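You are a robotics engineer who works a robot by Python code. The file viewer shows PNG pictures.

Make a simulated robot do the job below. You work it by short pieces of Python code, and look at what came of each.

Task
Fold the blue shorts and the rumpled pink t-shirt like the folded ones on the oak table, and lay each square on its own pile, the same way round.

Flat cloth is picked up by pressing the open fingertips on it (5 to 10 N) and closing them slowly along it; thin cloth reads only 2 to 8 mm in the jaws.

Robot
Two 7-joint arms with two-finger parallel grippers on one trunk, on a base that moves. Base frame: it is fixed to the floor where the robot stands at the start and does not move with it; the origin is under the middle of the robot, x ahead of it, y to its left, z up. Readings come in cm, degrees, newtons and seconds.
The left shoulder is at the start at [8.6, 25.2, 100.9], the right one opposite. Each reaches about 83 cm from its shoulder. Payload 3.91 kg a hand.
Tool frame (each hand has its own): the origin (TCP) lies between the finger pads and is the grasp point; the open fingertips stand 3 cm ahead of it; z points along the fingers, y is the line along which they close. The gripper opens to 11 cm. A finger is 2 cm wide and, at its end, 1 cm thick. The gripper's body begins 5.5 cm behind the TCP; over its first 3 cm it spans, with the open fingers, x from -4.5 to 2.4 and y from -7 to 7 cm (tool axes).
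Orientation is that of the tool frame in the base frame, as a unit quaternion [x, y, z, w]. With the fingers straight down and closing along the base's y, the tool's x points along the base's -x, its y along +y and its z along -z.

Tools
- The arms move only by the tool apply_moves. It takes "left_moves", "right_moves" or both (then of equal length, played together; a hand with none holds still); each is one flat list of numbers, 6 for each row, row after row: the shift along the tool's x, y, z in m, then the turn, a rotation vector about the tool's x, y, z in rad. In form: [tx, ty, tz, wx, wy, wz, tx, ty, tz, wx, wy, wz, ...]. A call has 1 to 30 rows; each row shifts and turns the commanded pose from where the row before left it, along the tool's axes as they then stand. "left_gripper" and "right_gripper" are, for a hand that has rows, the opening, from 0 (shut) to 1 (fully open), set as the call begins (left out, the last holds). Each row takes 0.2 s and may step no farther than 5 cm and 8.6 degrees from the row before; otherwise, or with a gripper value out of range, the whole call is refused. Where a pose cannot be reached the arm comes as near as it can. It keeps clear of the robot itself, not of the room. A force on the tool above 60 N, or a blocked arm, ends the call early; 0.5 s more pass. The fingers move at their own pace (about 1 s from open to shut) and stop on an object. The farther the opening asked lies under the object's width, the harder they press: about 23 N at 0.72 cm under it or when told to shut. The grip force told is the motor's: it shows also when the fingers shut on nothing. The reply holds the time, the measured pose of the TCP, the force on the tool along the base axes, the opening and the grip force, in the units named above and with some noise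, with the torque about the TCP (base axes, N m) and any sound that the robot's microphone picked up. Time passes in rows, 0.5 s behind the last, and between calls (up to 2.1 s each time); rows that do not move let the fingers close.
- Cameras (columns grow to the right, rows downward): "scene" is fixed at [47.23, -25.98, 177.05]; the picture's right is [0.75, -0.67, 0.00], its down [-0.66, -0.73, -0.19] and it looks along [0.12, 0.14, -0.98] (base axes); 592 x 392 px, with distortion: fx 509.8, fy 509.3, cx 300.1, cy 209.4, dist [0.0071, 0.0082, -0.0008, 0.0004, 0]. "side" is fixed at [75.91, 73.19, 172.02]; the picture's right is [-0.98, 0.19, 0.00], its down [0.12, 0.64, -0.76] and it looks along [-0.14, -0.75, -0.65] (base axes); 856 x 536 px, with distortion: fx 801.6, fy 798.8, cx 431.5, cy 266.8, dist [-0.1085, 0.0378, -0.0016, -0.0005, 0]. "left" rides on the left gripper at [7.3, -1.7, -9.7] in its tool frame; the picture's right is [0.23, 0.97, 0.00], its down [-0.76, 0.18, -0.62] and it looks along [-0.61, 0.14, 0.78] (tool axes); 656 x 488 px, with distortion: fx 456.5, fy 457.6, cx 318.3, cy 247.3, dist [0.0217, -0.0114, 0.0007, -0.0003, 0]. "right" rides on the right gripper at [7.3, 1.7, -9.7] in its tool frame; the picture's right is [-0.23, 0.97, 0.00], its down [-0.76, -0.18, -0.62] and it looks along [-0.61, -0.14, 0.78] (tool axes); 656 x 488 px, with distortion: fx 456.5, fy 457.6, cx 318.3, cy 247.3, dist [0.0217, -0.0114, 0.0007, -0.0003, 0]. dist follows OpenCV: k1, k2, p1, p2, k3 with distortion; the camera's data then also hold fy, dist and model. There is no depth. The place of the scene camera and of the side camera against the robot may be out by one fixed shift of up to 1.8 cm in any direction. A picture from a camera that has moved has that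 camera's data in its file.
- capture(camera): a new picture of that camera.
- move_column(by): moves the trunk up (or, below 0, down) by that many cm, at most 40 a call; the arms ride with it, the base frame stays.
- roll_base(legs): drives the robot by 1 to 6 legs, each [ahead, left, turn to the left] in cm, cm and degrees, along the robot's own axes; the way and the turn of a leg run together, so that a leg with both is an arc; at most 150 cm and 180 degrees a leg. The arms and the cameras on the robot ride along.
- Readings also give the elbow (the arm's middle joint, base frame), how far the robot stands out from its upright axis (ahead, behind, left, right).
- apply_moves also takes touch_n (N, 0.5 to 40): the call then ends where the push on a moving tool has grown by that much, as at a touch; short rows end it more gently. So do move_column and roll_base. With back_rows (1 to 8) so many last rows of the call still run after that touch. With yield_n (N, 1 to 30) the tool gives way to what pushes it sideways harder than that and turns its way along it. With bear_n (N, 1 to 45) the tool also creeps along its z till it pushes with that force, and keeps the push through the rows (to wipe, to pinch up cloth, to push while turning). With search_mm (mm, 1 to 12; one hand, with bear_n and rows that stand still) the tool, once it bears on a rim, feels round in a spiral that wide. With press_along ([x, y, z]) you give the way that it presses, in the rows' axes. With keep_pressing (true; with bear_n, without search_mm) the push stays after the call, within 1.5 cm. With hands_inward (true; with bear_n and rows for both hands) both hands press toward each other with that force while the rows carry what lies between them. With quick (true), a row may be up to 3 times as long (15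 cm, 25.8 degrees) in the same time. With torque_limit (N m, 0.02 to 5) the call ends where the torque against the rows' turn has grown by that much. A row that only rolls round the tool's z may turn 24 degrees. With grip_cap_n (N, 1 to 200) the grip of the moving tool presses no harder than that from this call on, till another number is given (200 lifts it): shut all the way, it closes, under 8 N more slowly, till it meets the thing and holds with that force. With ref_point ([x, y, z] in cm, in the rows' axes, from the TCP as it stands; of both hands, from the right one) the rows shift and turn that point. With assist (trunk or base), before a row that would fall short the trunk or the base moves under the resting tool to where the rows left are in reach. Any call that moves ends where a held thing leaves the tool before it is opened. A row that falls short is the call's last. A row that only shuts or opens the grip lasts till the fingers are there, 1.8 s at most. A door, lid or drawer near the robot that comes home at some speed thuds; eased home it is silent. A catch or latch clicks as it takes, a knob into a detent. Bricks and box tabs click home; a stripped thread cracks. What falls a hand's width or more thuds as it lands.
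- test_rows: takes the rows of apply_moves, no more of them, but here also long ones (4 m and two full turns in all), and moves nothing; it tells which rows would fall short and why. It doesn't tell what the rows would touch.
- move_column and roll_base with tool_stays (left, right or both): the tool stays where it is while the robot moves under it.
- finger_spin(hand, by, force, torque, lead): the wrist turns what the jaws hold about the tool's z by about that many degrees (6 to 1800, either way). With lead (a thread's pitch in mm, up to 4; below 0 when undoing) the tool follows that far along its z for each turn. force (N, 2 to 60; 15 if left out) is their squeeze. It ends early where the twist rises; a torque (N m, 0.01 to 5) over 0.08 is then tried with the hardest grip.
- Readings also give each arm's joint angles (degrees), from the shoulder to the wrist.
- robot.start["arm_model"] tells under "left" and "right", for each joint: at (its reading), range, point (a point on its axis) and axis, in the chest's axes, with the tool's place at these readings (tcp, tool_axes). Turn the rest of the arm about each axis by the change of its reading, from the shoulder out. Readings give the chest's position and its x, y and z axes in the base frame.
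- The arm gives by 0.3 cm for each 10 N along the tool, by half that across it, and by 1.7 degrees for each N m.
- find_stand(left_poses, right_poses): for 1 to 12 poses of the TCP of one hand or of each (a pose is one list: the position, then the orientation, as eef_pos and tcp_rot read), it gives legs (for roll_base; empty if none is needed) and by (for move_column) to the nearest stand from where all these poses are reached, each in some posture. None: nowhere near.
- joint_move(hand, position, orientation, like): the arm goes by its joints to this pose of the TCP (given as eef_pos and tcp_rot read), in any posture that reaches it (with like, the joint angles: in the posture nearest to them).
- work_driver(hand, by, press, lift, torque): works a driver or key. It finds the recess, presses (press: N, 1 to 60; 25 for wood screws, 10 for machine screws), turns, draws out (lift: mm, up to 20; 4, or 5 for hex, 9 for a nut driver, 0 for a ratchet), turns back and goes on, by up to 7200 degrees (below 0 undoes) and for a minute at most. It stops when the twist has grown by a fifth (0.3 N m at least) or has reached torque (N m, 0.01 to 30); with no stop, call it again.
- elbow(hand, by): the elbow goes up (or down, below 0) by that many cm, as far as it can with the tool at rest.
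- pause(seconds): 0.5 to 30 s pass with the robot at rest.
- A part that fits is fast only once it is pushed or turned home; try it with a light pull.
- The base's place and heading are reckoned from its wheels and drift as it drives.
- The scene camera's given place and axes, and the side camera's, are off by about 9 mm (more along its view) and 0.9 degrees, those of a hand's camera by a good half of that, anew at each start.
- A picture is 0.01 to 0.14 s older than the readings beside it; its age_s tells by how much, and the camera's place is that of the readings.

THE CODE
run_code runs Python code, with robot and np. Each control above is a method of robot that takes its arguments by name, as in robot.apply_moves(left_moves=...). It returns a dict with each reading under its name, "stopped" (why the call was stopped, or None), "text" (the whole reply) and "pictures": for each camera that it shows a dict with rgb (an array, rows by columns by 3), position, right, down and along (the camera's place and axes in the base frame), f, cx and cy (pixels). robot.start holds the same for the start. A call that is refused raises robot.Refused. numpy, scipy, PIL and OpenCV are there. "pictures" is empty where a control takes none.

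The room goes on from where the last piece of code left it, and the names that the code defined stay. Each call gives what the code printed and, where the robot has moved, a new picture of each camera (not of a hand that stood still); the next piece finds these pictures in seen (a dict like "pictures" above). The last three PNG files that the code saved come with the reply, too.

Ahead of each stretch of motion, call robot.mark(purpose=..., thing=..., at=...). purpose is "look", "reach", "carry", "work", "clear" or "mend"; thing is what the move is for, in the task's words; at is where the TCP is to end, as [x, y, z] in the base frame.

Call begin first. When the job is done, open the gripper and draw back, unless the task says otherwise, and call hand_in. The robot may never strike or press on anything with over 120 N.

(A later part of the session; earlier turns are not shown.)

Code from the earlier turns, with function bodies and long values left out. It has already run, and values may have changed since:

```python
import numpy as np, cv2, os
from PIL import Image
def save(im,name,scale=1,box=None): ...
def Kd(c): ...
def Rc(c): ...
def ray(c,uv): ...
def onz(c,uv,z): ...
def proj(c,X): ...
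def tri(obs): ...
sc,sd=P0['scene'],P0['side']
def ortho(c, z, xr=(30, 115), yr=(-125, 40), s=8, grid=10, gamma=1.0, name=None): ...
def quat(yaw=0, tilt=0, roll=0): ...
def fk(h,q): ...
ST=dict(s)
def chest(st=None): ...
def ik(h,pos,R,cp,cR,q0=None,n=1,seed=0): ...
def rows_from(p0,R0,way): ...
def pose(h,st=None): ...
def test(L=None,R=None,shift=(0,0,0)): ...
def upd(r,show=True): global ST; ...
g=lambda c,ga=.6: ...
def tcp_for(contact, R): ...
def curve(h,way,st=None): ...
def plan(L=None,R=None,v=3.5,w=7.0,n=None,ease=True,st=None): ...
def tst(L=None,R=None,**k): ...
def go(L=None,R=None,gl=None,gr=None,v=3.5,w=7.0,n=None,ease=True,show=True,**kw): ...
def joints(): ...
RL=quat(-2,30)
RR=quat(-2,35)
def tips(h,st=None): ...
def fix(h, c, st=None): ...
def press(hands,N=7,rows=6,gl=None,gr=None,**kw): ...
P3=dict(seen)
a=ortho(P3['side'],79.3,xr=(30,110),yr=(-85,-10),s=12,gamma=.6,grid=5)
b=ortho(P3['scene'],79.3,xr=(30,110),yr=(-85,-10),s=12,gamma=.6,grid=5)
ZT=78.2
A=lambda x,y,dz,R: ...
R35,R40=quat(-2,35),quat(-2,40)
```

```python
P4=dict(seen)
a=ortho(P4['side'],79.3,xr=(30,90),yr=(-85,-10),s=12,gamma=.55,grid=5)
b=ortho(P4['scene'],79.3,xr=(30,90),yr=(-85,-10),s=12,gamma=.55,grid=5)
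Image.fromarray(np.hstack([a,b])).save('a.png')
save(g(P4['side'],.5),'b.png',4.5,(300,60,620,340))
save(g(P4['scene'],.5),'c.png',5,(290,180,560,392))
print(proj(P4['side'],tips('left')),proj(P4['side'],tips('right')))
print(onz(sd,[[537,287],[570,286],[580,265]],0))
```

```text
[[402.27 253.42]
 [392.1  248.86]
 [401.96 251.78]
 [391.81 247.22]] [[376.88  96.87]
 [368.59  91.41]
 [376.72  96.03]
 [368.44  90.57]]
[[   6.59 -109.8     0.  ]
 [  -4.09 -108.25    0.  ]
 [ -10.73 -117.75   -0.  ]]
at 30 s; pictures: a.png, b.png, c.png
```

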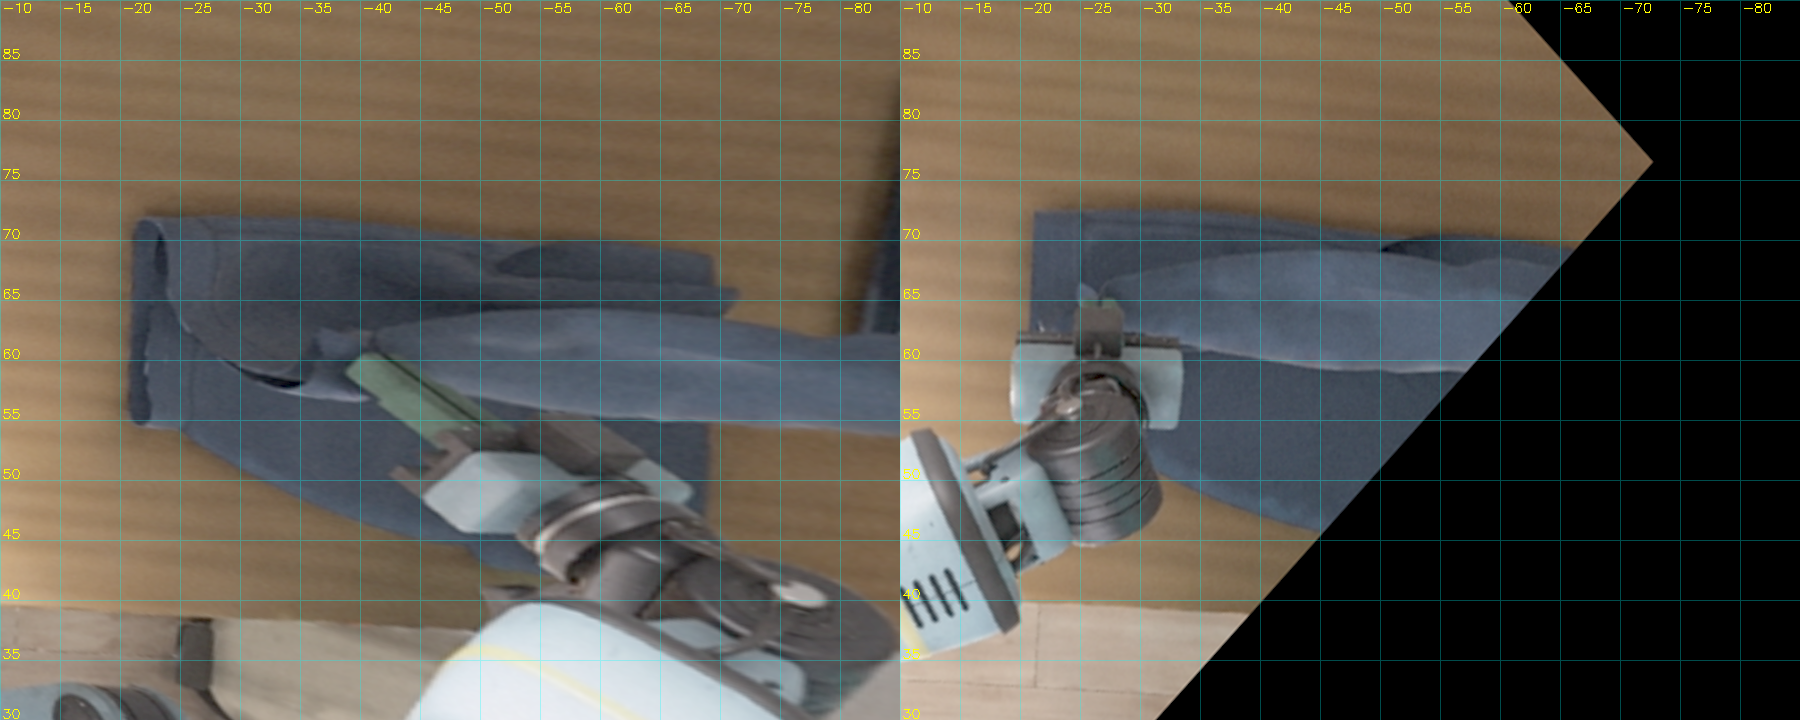

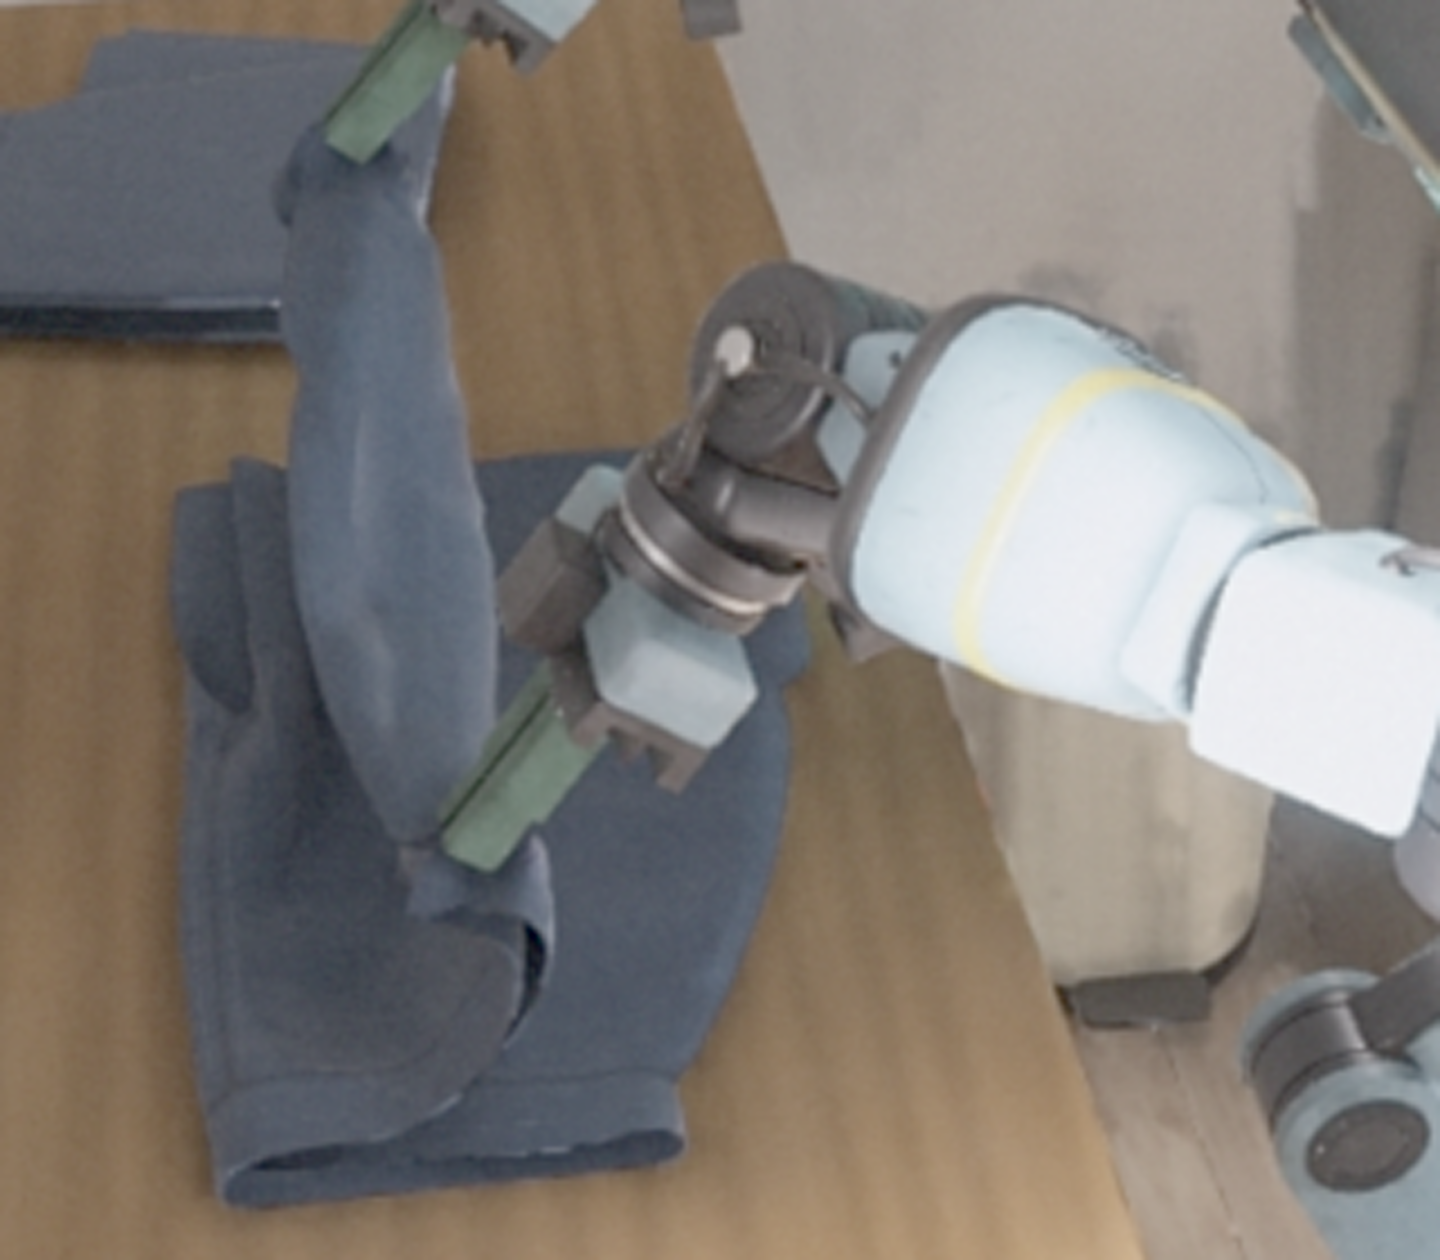

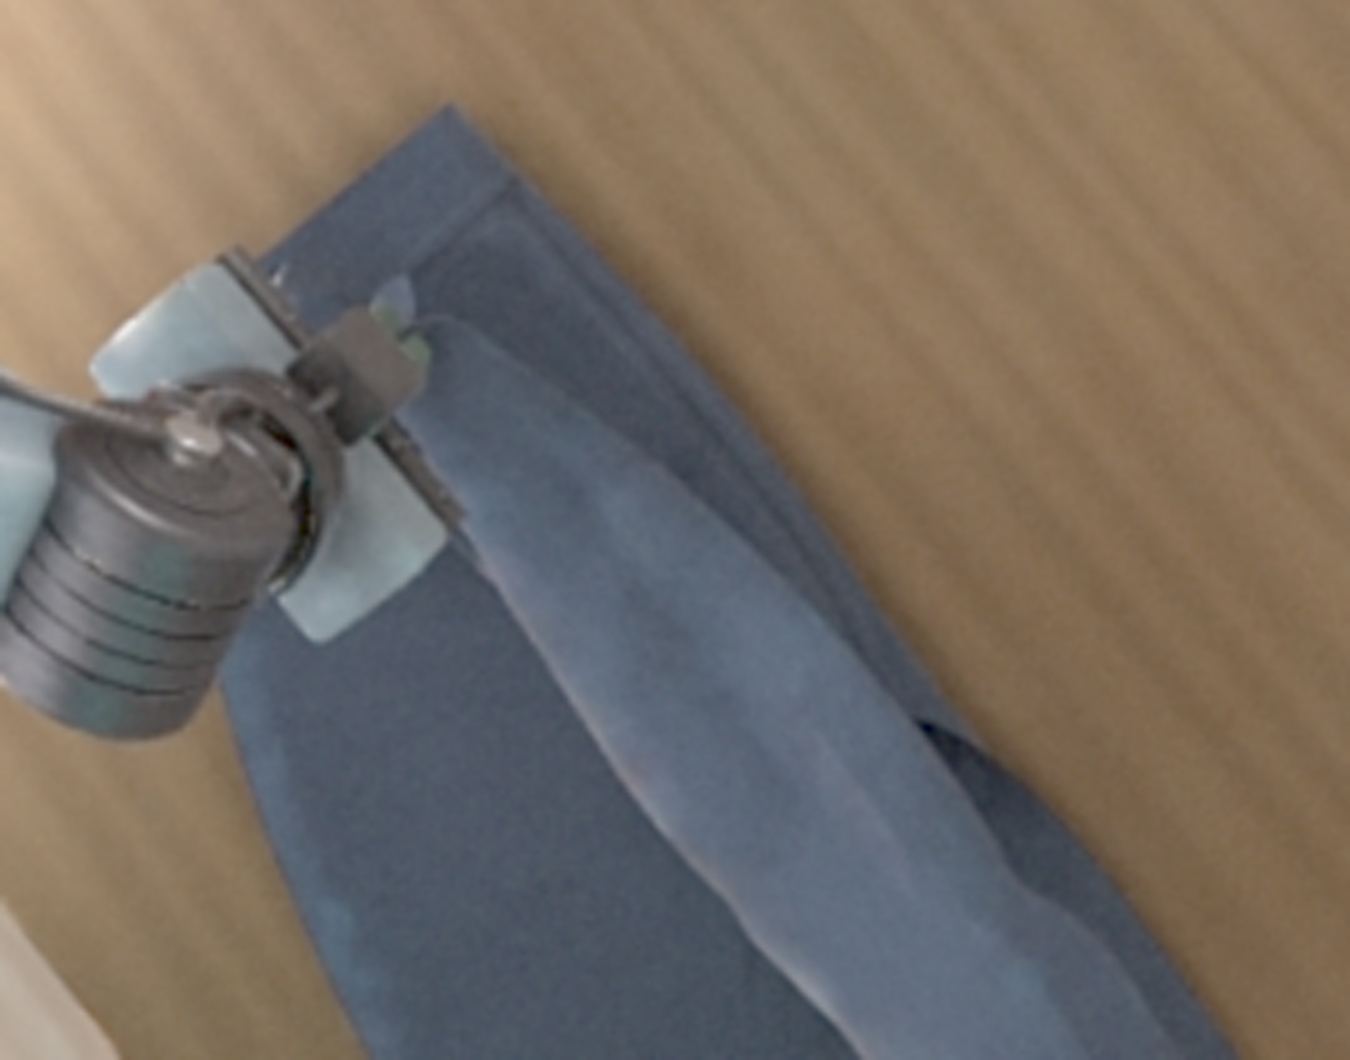

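```python
robot.mark(purpose='mend',thing='blue shorts (bring the fold back to the centre seam)',at=[75,-28,97])
R45=quat(-2,45)
r=go([A(69,-27.6,14,R40),A(76,-27.8,15,R45)],[A(68,-64.2,23,R45),A(75,-64.5,24.5,R45)],v=1.8)
def look2(xr=(30,90),yr=(-85,-10),z=79.3,s=12,ga=.55,name='a.png',P=None):
    P=P or {k:robot.capture(camera=k)['pictures'][k] for k in('side','scene')}
    a=ortho(P['side'],z,xr=xr,yr=yr,s=s,gamma=ga,grid=5);b=ortho(P['scene'],z,xr=xr,yr=yr,s=s,gamma=ga,grid=5)
    Image.fromarray(np.hstack([a,b])).save(name);return P
P5=look2();save(g(P5['side'],.5),'b.png',4,(220,60,540,340))
```

```text
t 32.6 L [74.47, -27.72, 95.85] F[-0.4, -0.5, -0.8] gap 0.43 g 23.5 | R [73.45, -64.47, 105.35] F[-0.8, -0.5, -2.5] gap 0.34 g 10.2 | stopped: None
    ["left joints allow a turn about the tool's z of: [230.0, -120.0]", "right joints allow a turn about the tool's z of: [130.0, -220.0]"]
at 33 s; pictures: scene, right, left, side, a.png, b.png
```

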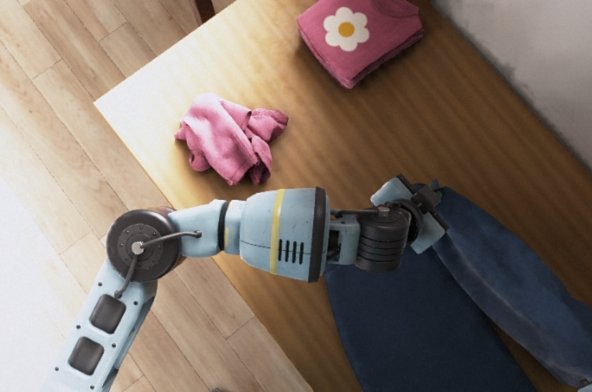

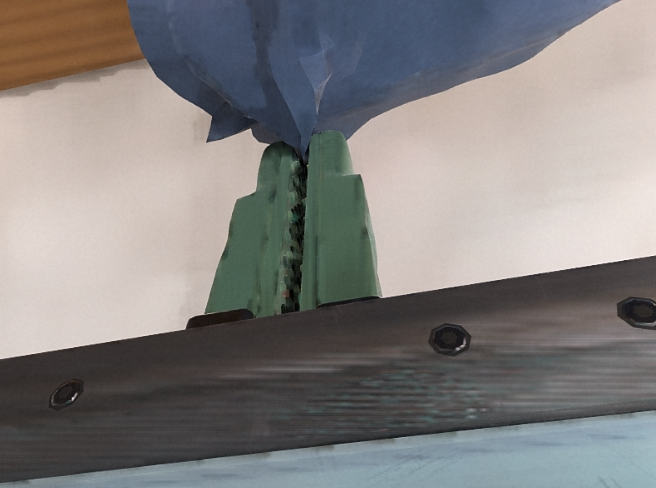

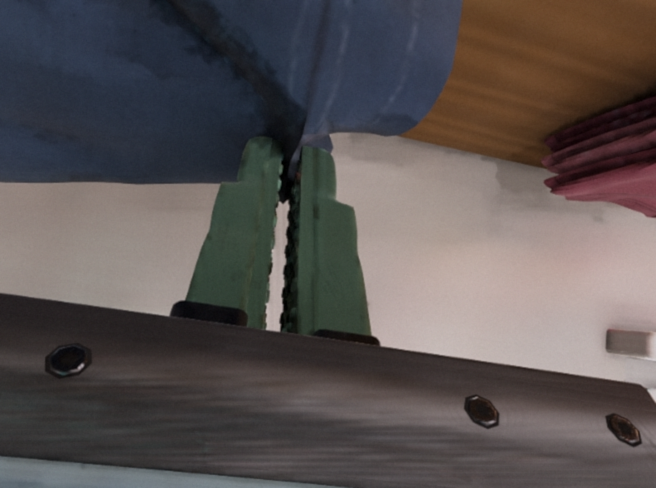

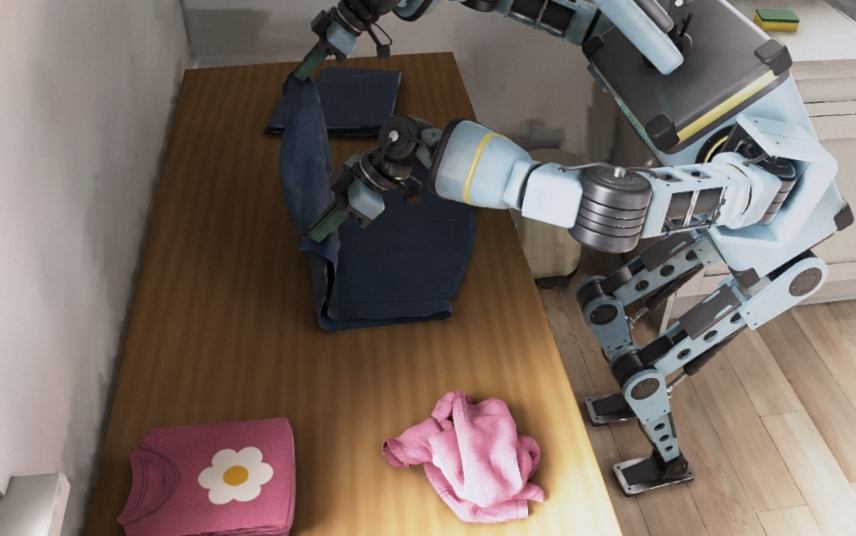

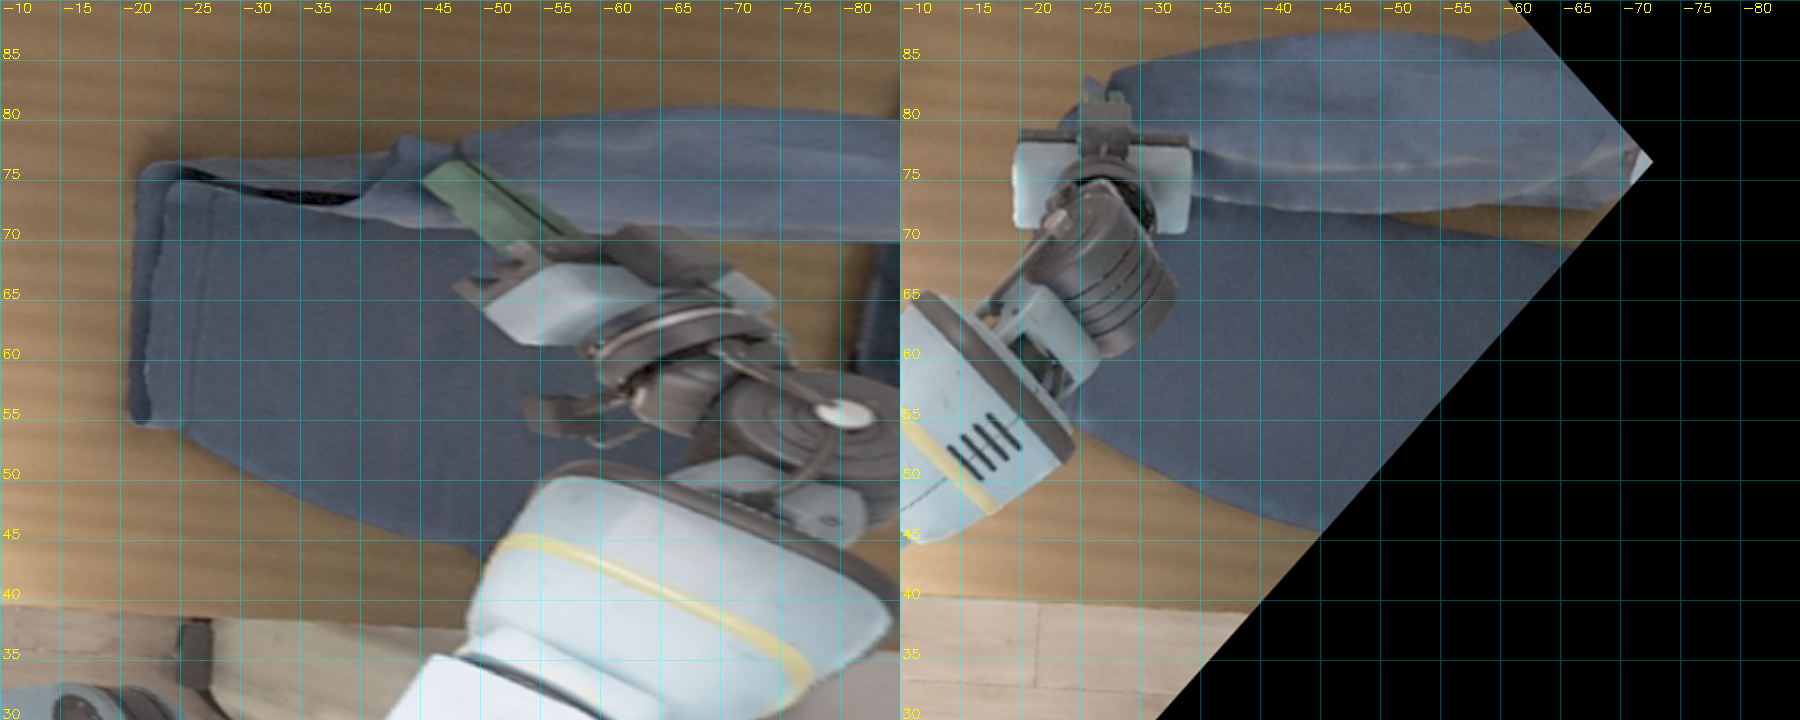

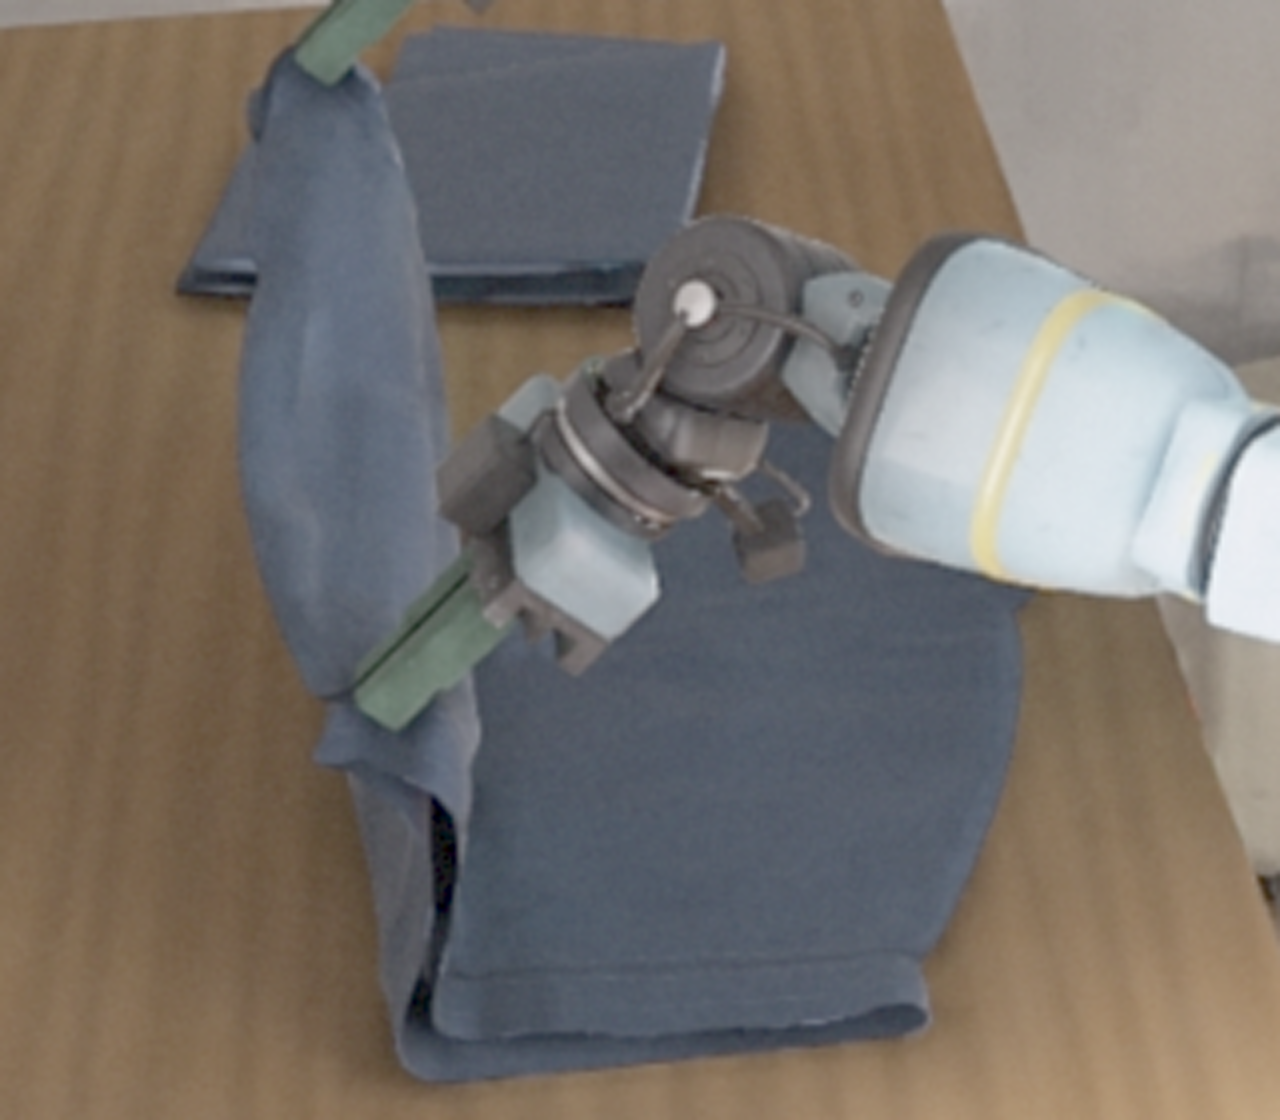

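```python
robot.mark(purpose='work',thing='blue shorts (fold the far half onto the near half)',at=[59.5,-25.7,84.5])
R50=quat(-2,50)
L=[A(68.5,-26.7,9,R50),A(61,-25.6,4,R50)];R=[A(62,-64,13.5,R45),A(49,-63.4,4,quat(-6,43))]
t=tst(L,R,v=2);print(t)
if 'short' not in t:
    r=go(L,R,v=2);joints()
    P5=look2();save(g(P5['side'],.5),'b.png',4,(280,100,600,340))
```

```text
19 rows: every row is in reach
t 37.8 L [59.08, -25.72, 84.74] F[-1.9, -4.8, -0.5] gap 0.47 g 23.5 | R [47.62, -63.01, 84.91] F[1.7, 3.7, -2.0] gap 0.34 g 10.5 | stopped: None
    ["left joints allow a turn about the tool's z of: [290.0, -180.0]", "right joints allow a turn about the tool's z of: [110.0, -290.0]"]
left [133.6, 44.3, -107.6, 119.1, 37.6, -67.0, 88.3] elbow [33.2, 2.89, 103.91]
right [131.9, 49.7, -102.5, 139.8, 44.2, -87.8, 99.9] elbow [31.69, -92.21, 103.19]
chest [6.14, -43.68, 102.2] base [-0.84, -43.92, 0.3]
at 38 s; pictures: scene, right, left, side, a.png, b.png
```

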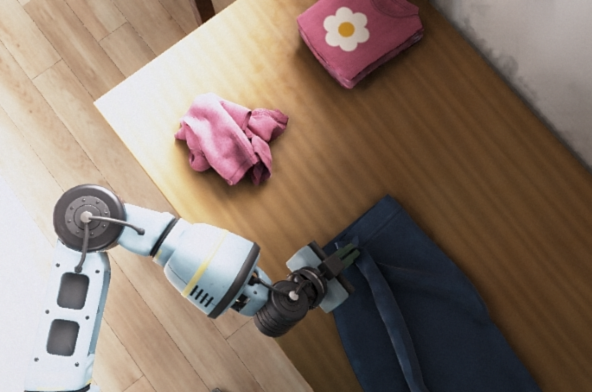

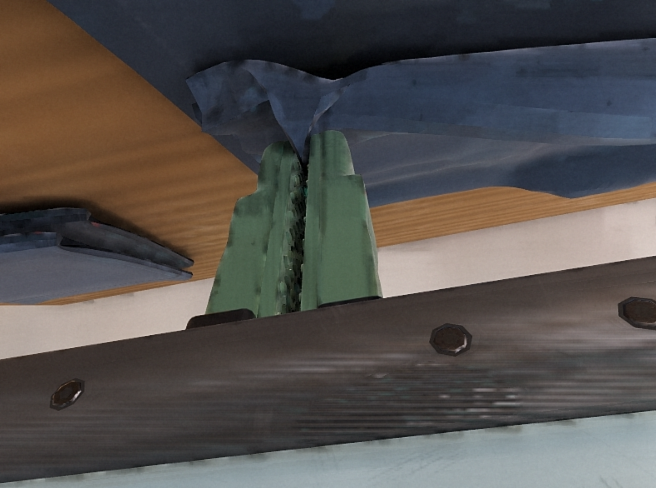

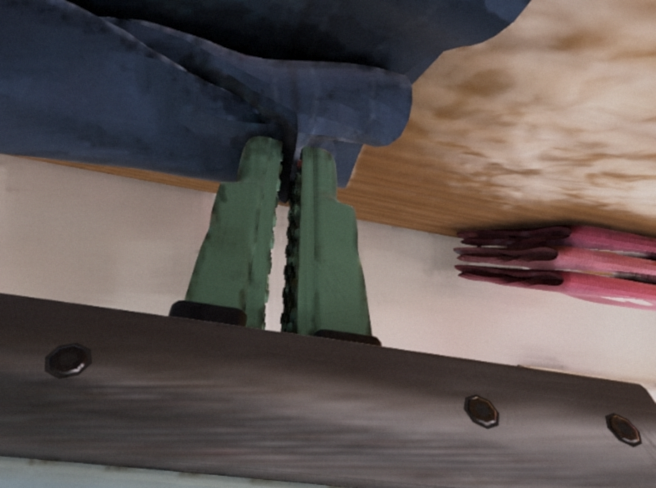

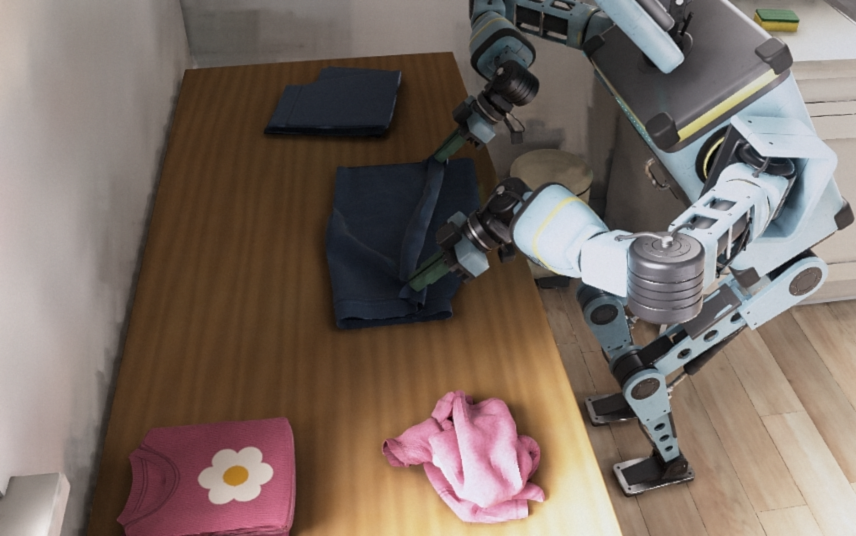

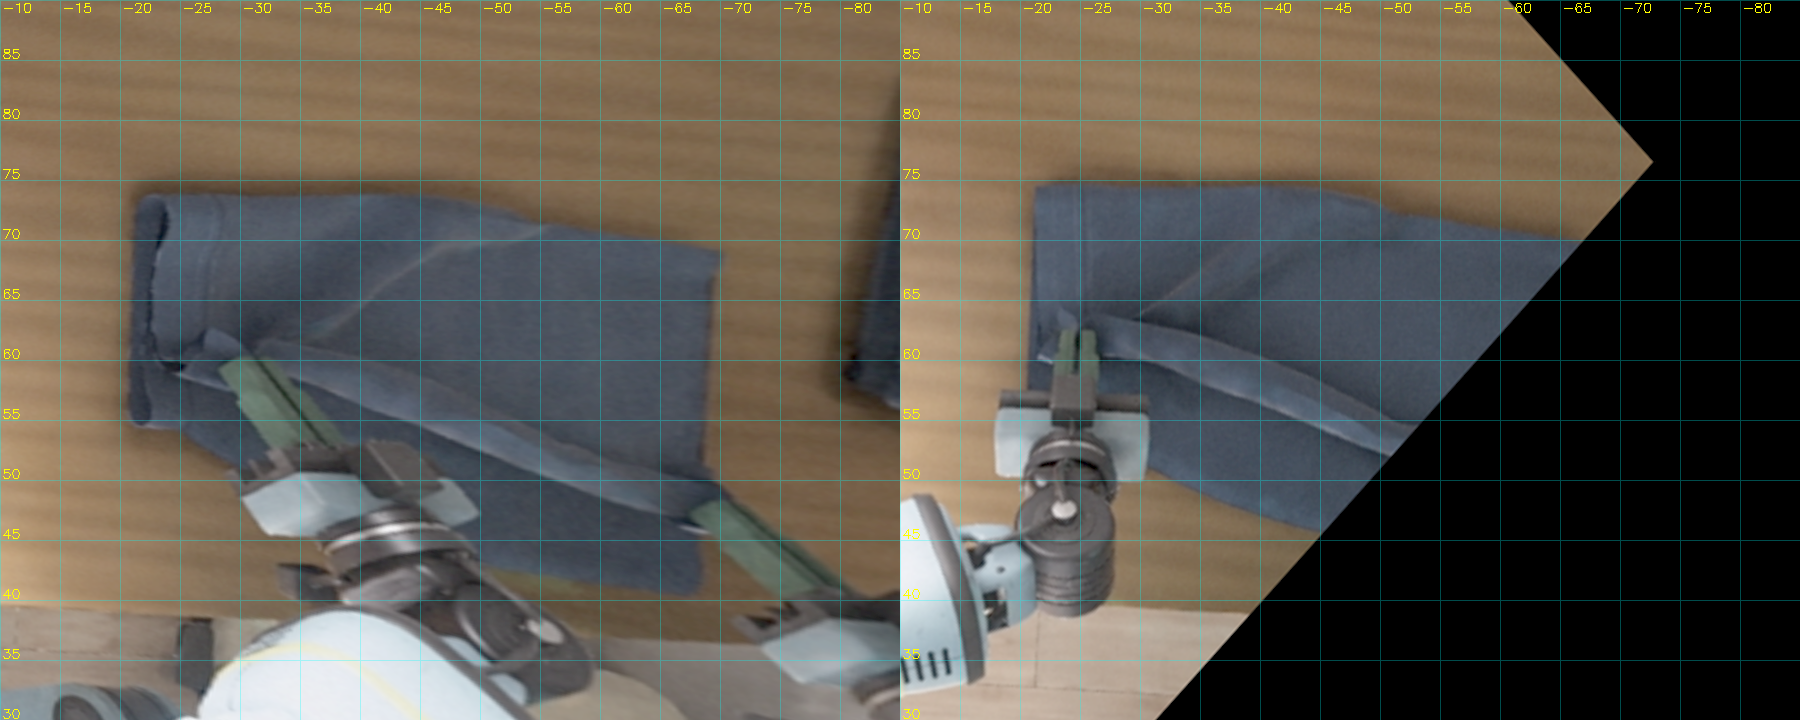

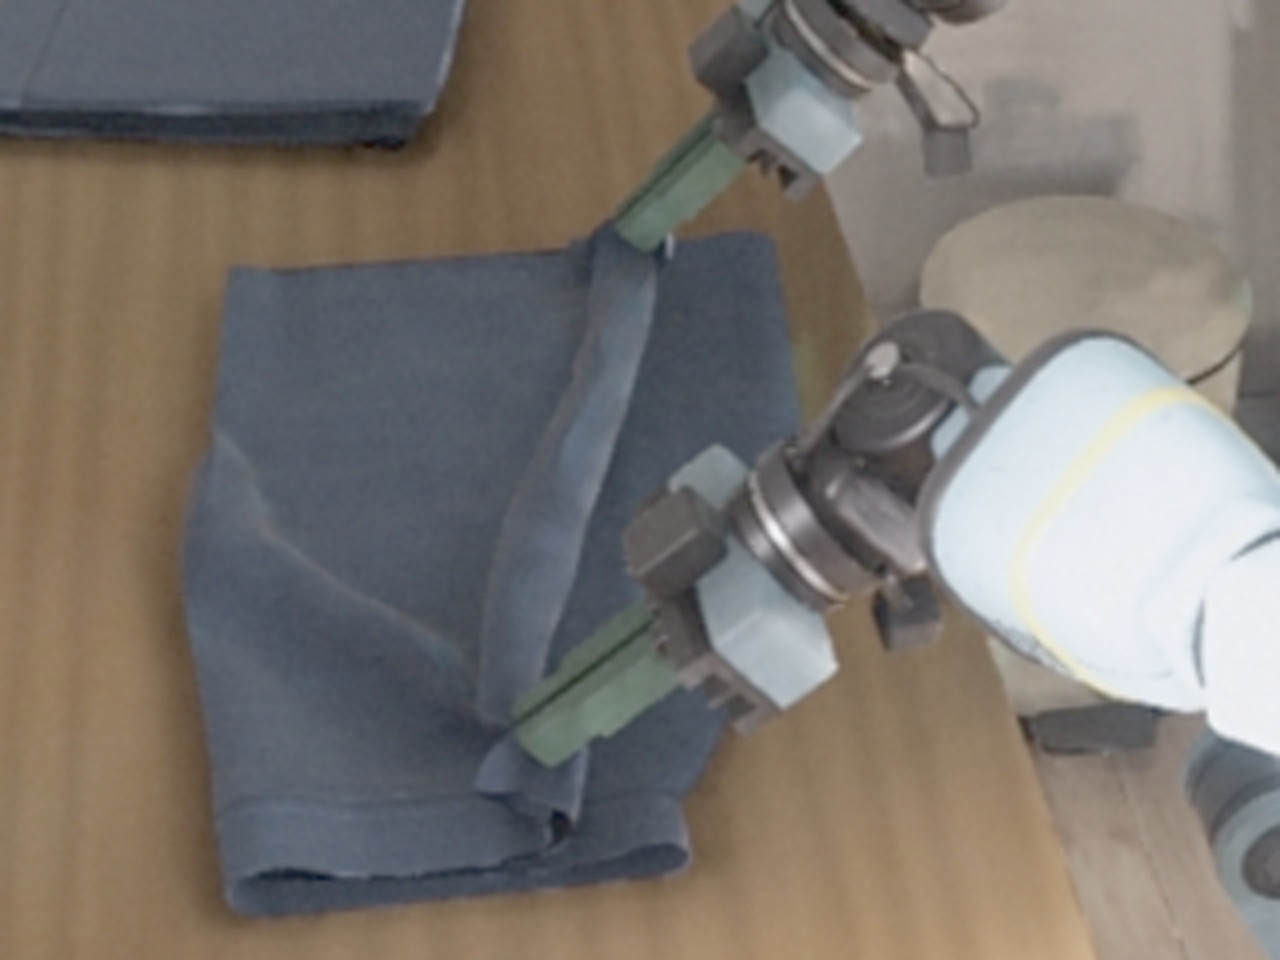

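```python
robot.mark(purpose='clear',thing='blue shorts',at=[52,-25.5,88])
L=[A(60.5,-25.6,3.8,R50),A(56,-25.4,3.8,R45),A(52,-25.2,7,R35)];R=[A(48.6,-63.4,3.8,quat(-6,42)),A(44,-63.2,3.8,quat(-6,28)),A(40,-63,7,quat(-6,14))]
t=tst(L,R,v=1.5,w=4);print(t)
if 'short' not in t:
    r=upd(robot.apply_moves(left_moves=[0.]*12,right_moves=[0.]*12,left_gripper=3/11,right_gripper=3/11))
    r=go(L,R,v=1.5,w=4);joints()
    P6=look2();save(g(P6['side'],.5),'b.png',4,(280,100,600,340))
```

```text
10 rows: every row is in reach
t 39.3 L [59.06, -25.71, 84.71] F[0.0, -0.2, -0.1] gap 3.04 g 0.0 | R [47.6, -63.05, 84.89] F[-0.7, -1.0, -2.1] gap 3.04 g 0.0 | stopped: None
    ["left joints allow a turn about the tool's z of: [290.0, -180.0]", "right joints allow a turn about the tool's z of: [110.0, -290.0]"]
t 41.9 L [51.1, -25.04, 88.14] F[0.0, 0.1, -0.3] gap 3.04 g 0.1 | R [40.07, -63.02, 88.38] F[-0.3, -0.4, -0.8] gap 3.04 g 0.0 | stopped: None
    ["left joints allow a turn about the tool's z of: [260.0, -120.0]", "right joints allow a turn about the tool's z of: [80.0, -260.0]"]
left [141.9, 48.2, -103.6, 128.7, 62.7, -76.1, 83.1] elbow [30.99, 4.5, 107.3]
right [139.0, 51.6, -92.1, 137.7, 87.9, -90.3, 92.7] elbow [30.5, -92.89, 106.41]
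chest [6.15, -43.67, 102.17] base [-0.84, -43.92, 0.3]
at 42 s; pictures: scene, right, left, side, a.png, b.png
```

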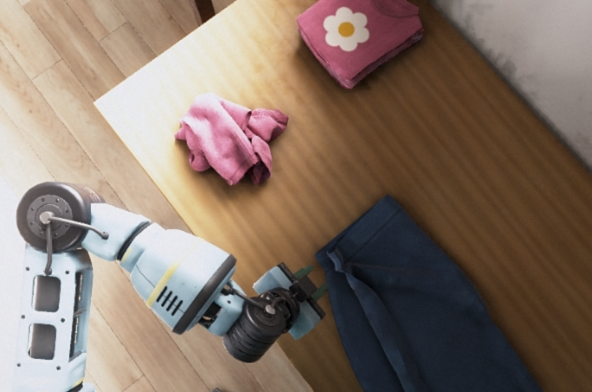

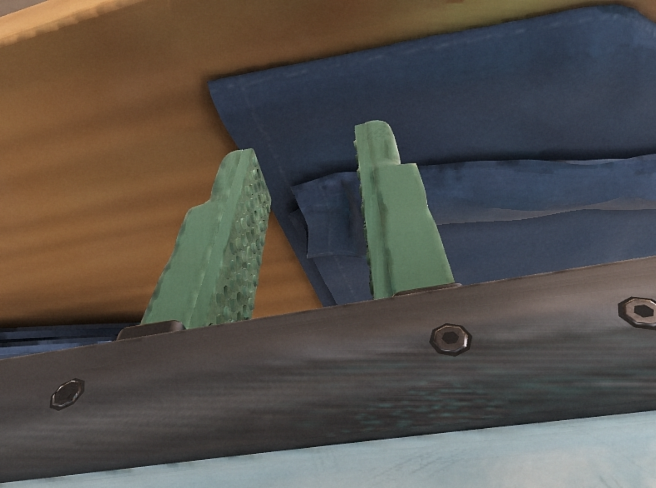

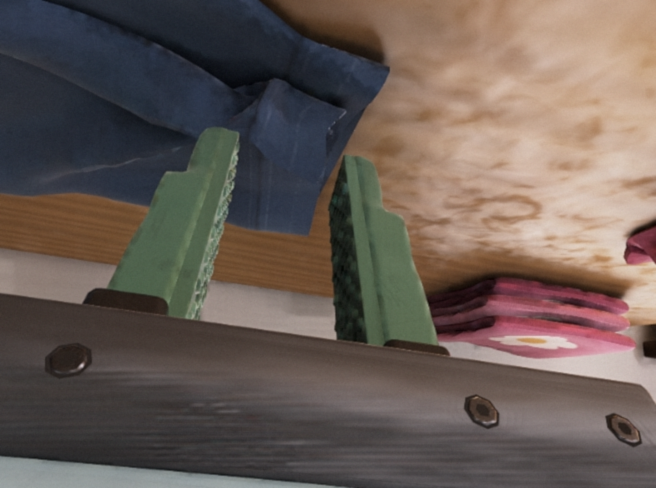

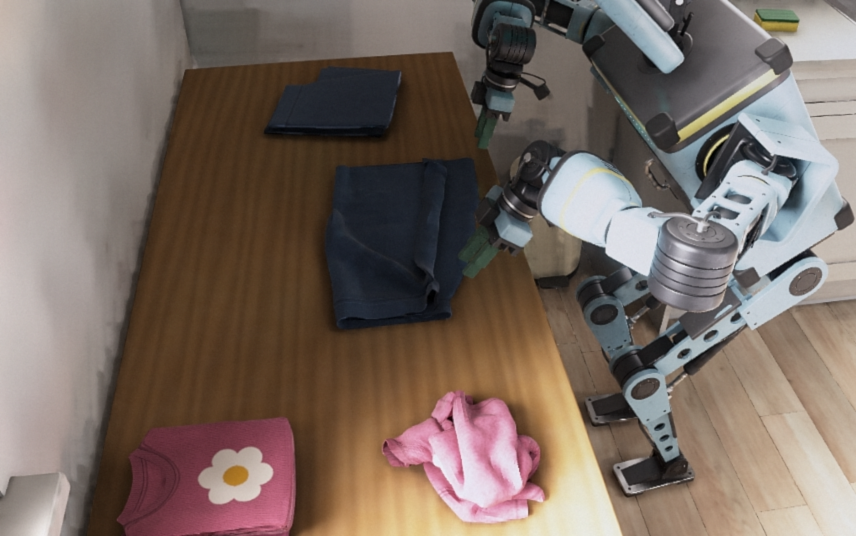

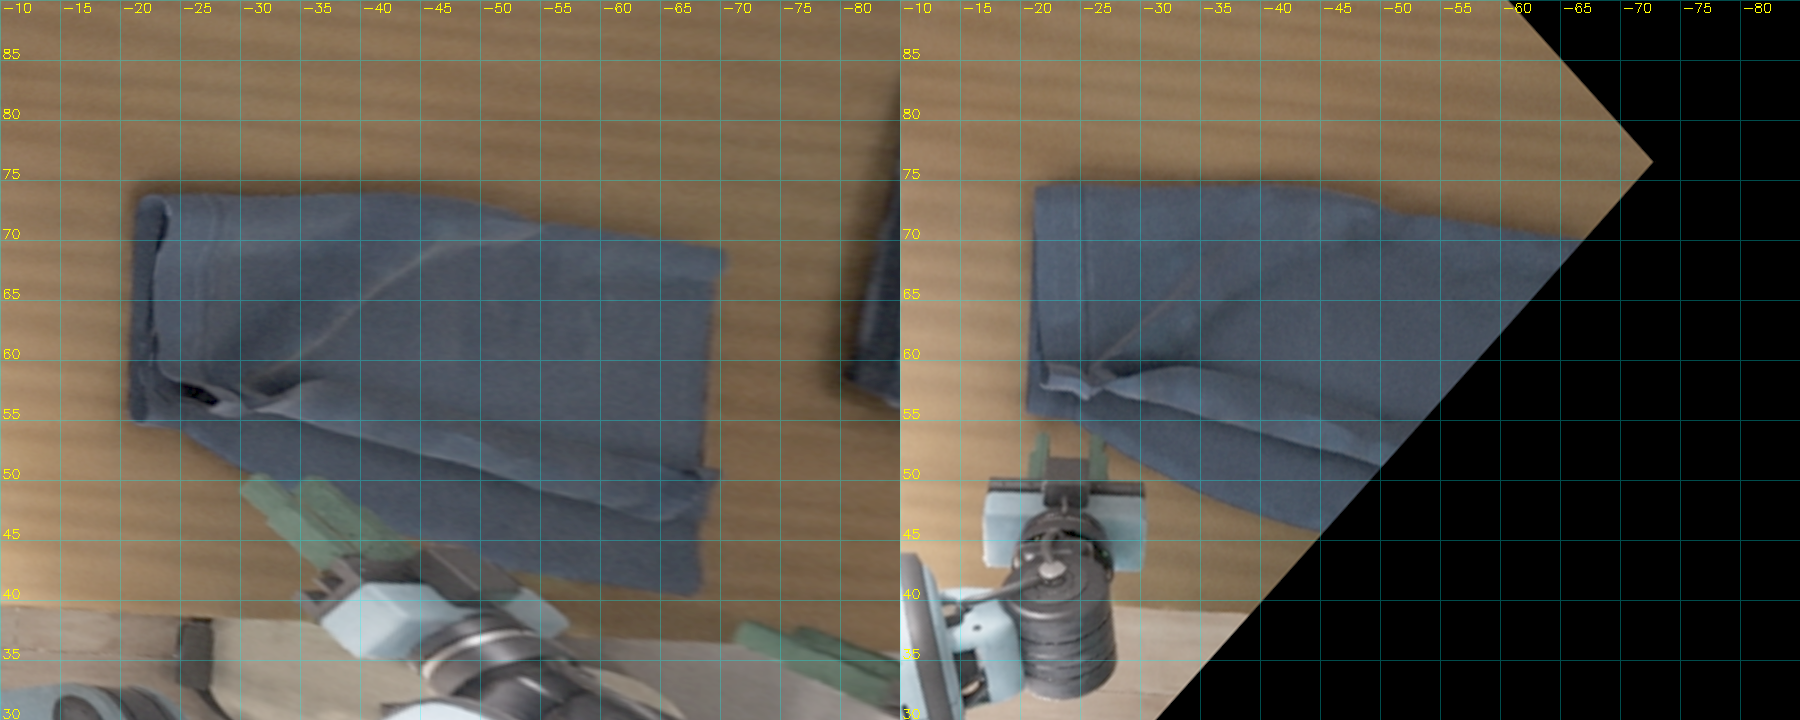

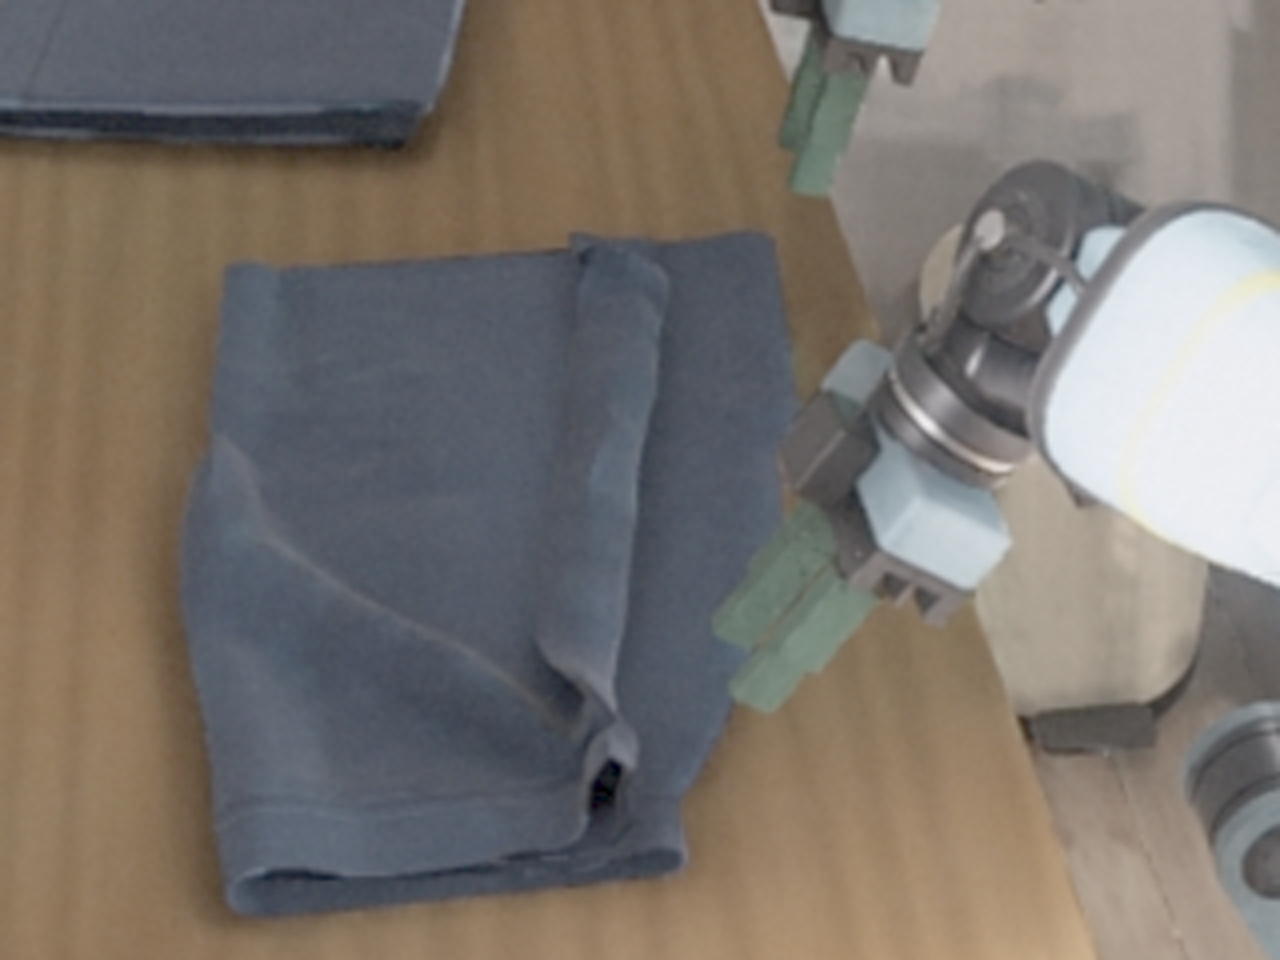

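```python
P6.update({k:fix(k,seen[k]) for k in('left','right')})
a=ortho(P6['left'],79.6,xr=(35,80),yr=(-55,-15),s=20,gamma=.55,grid=5);b=ortho(P6['right'],79.6,xr=(35,80),yr=(-80,-40),s=20,gamma=.55,grid=5)
Image.fromarray(np.hstack([a,b])).save('a.png')
save(g(P6['right'],.55),'b.png',2.5,(0,0,656,360));save(g(P6['left'],.55),'c.png',2.5,(0,0,656,360))
```

```text
at 42 s; pictures: a.png, b.png, c.png
```

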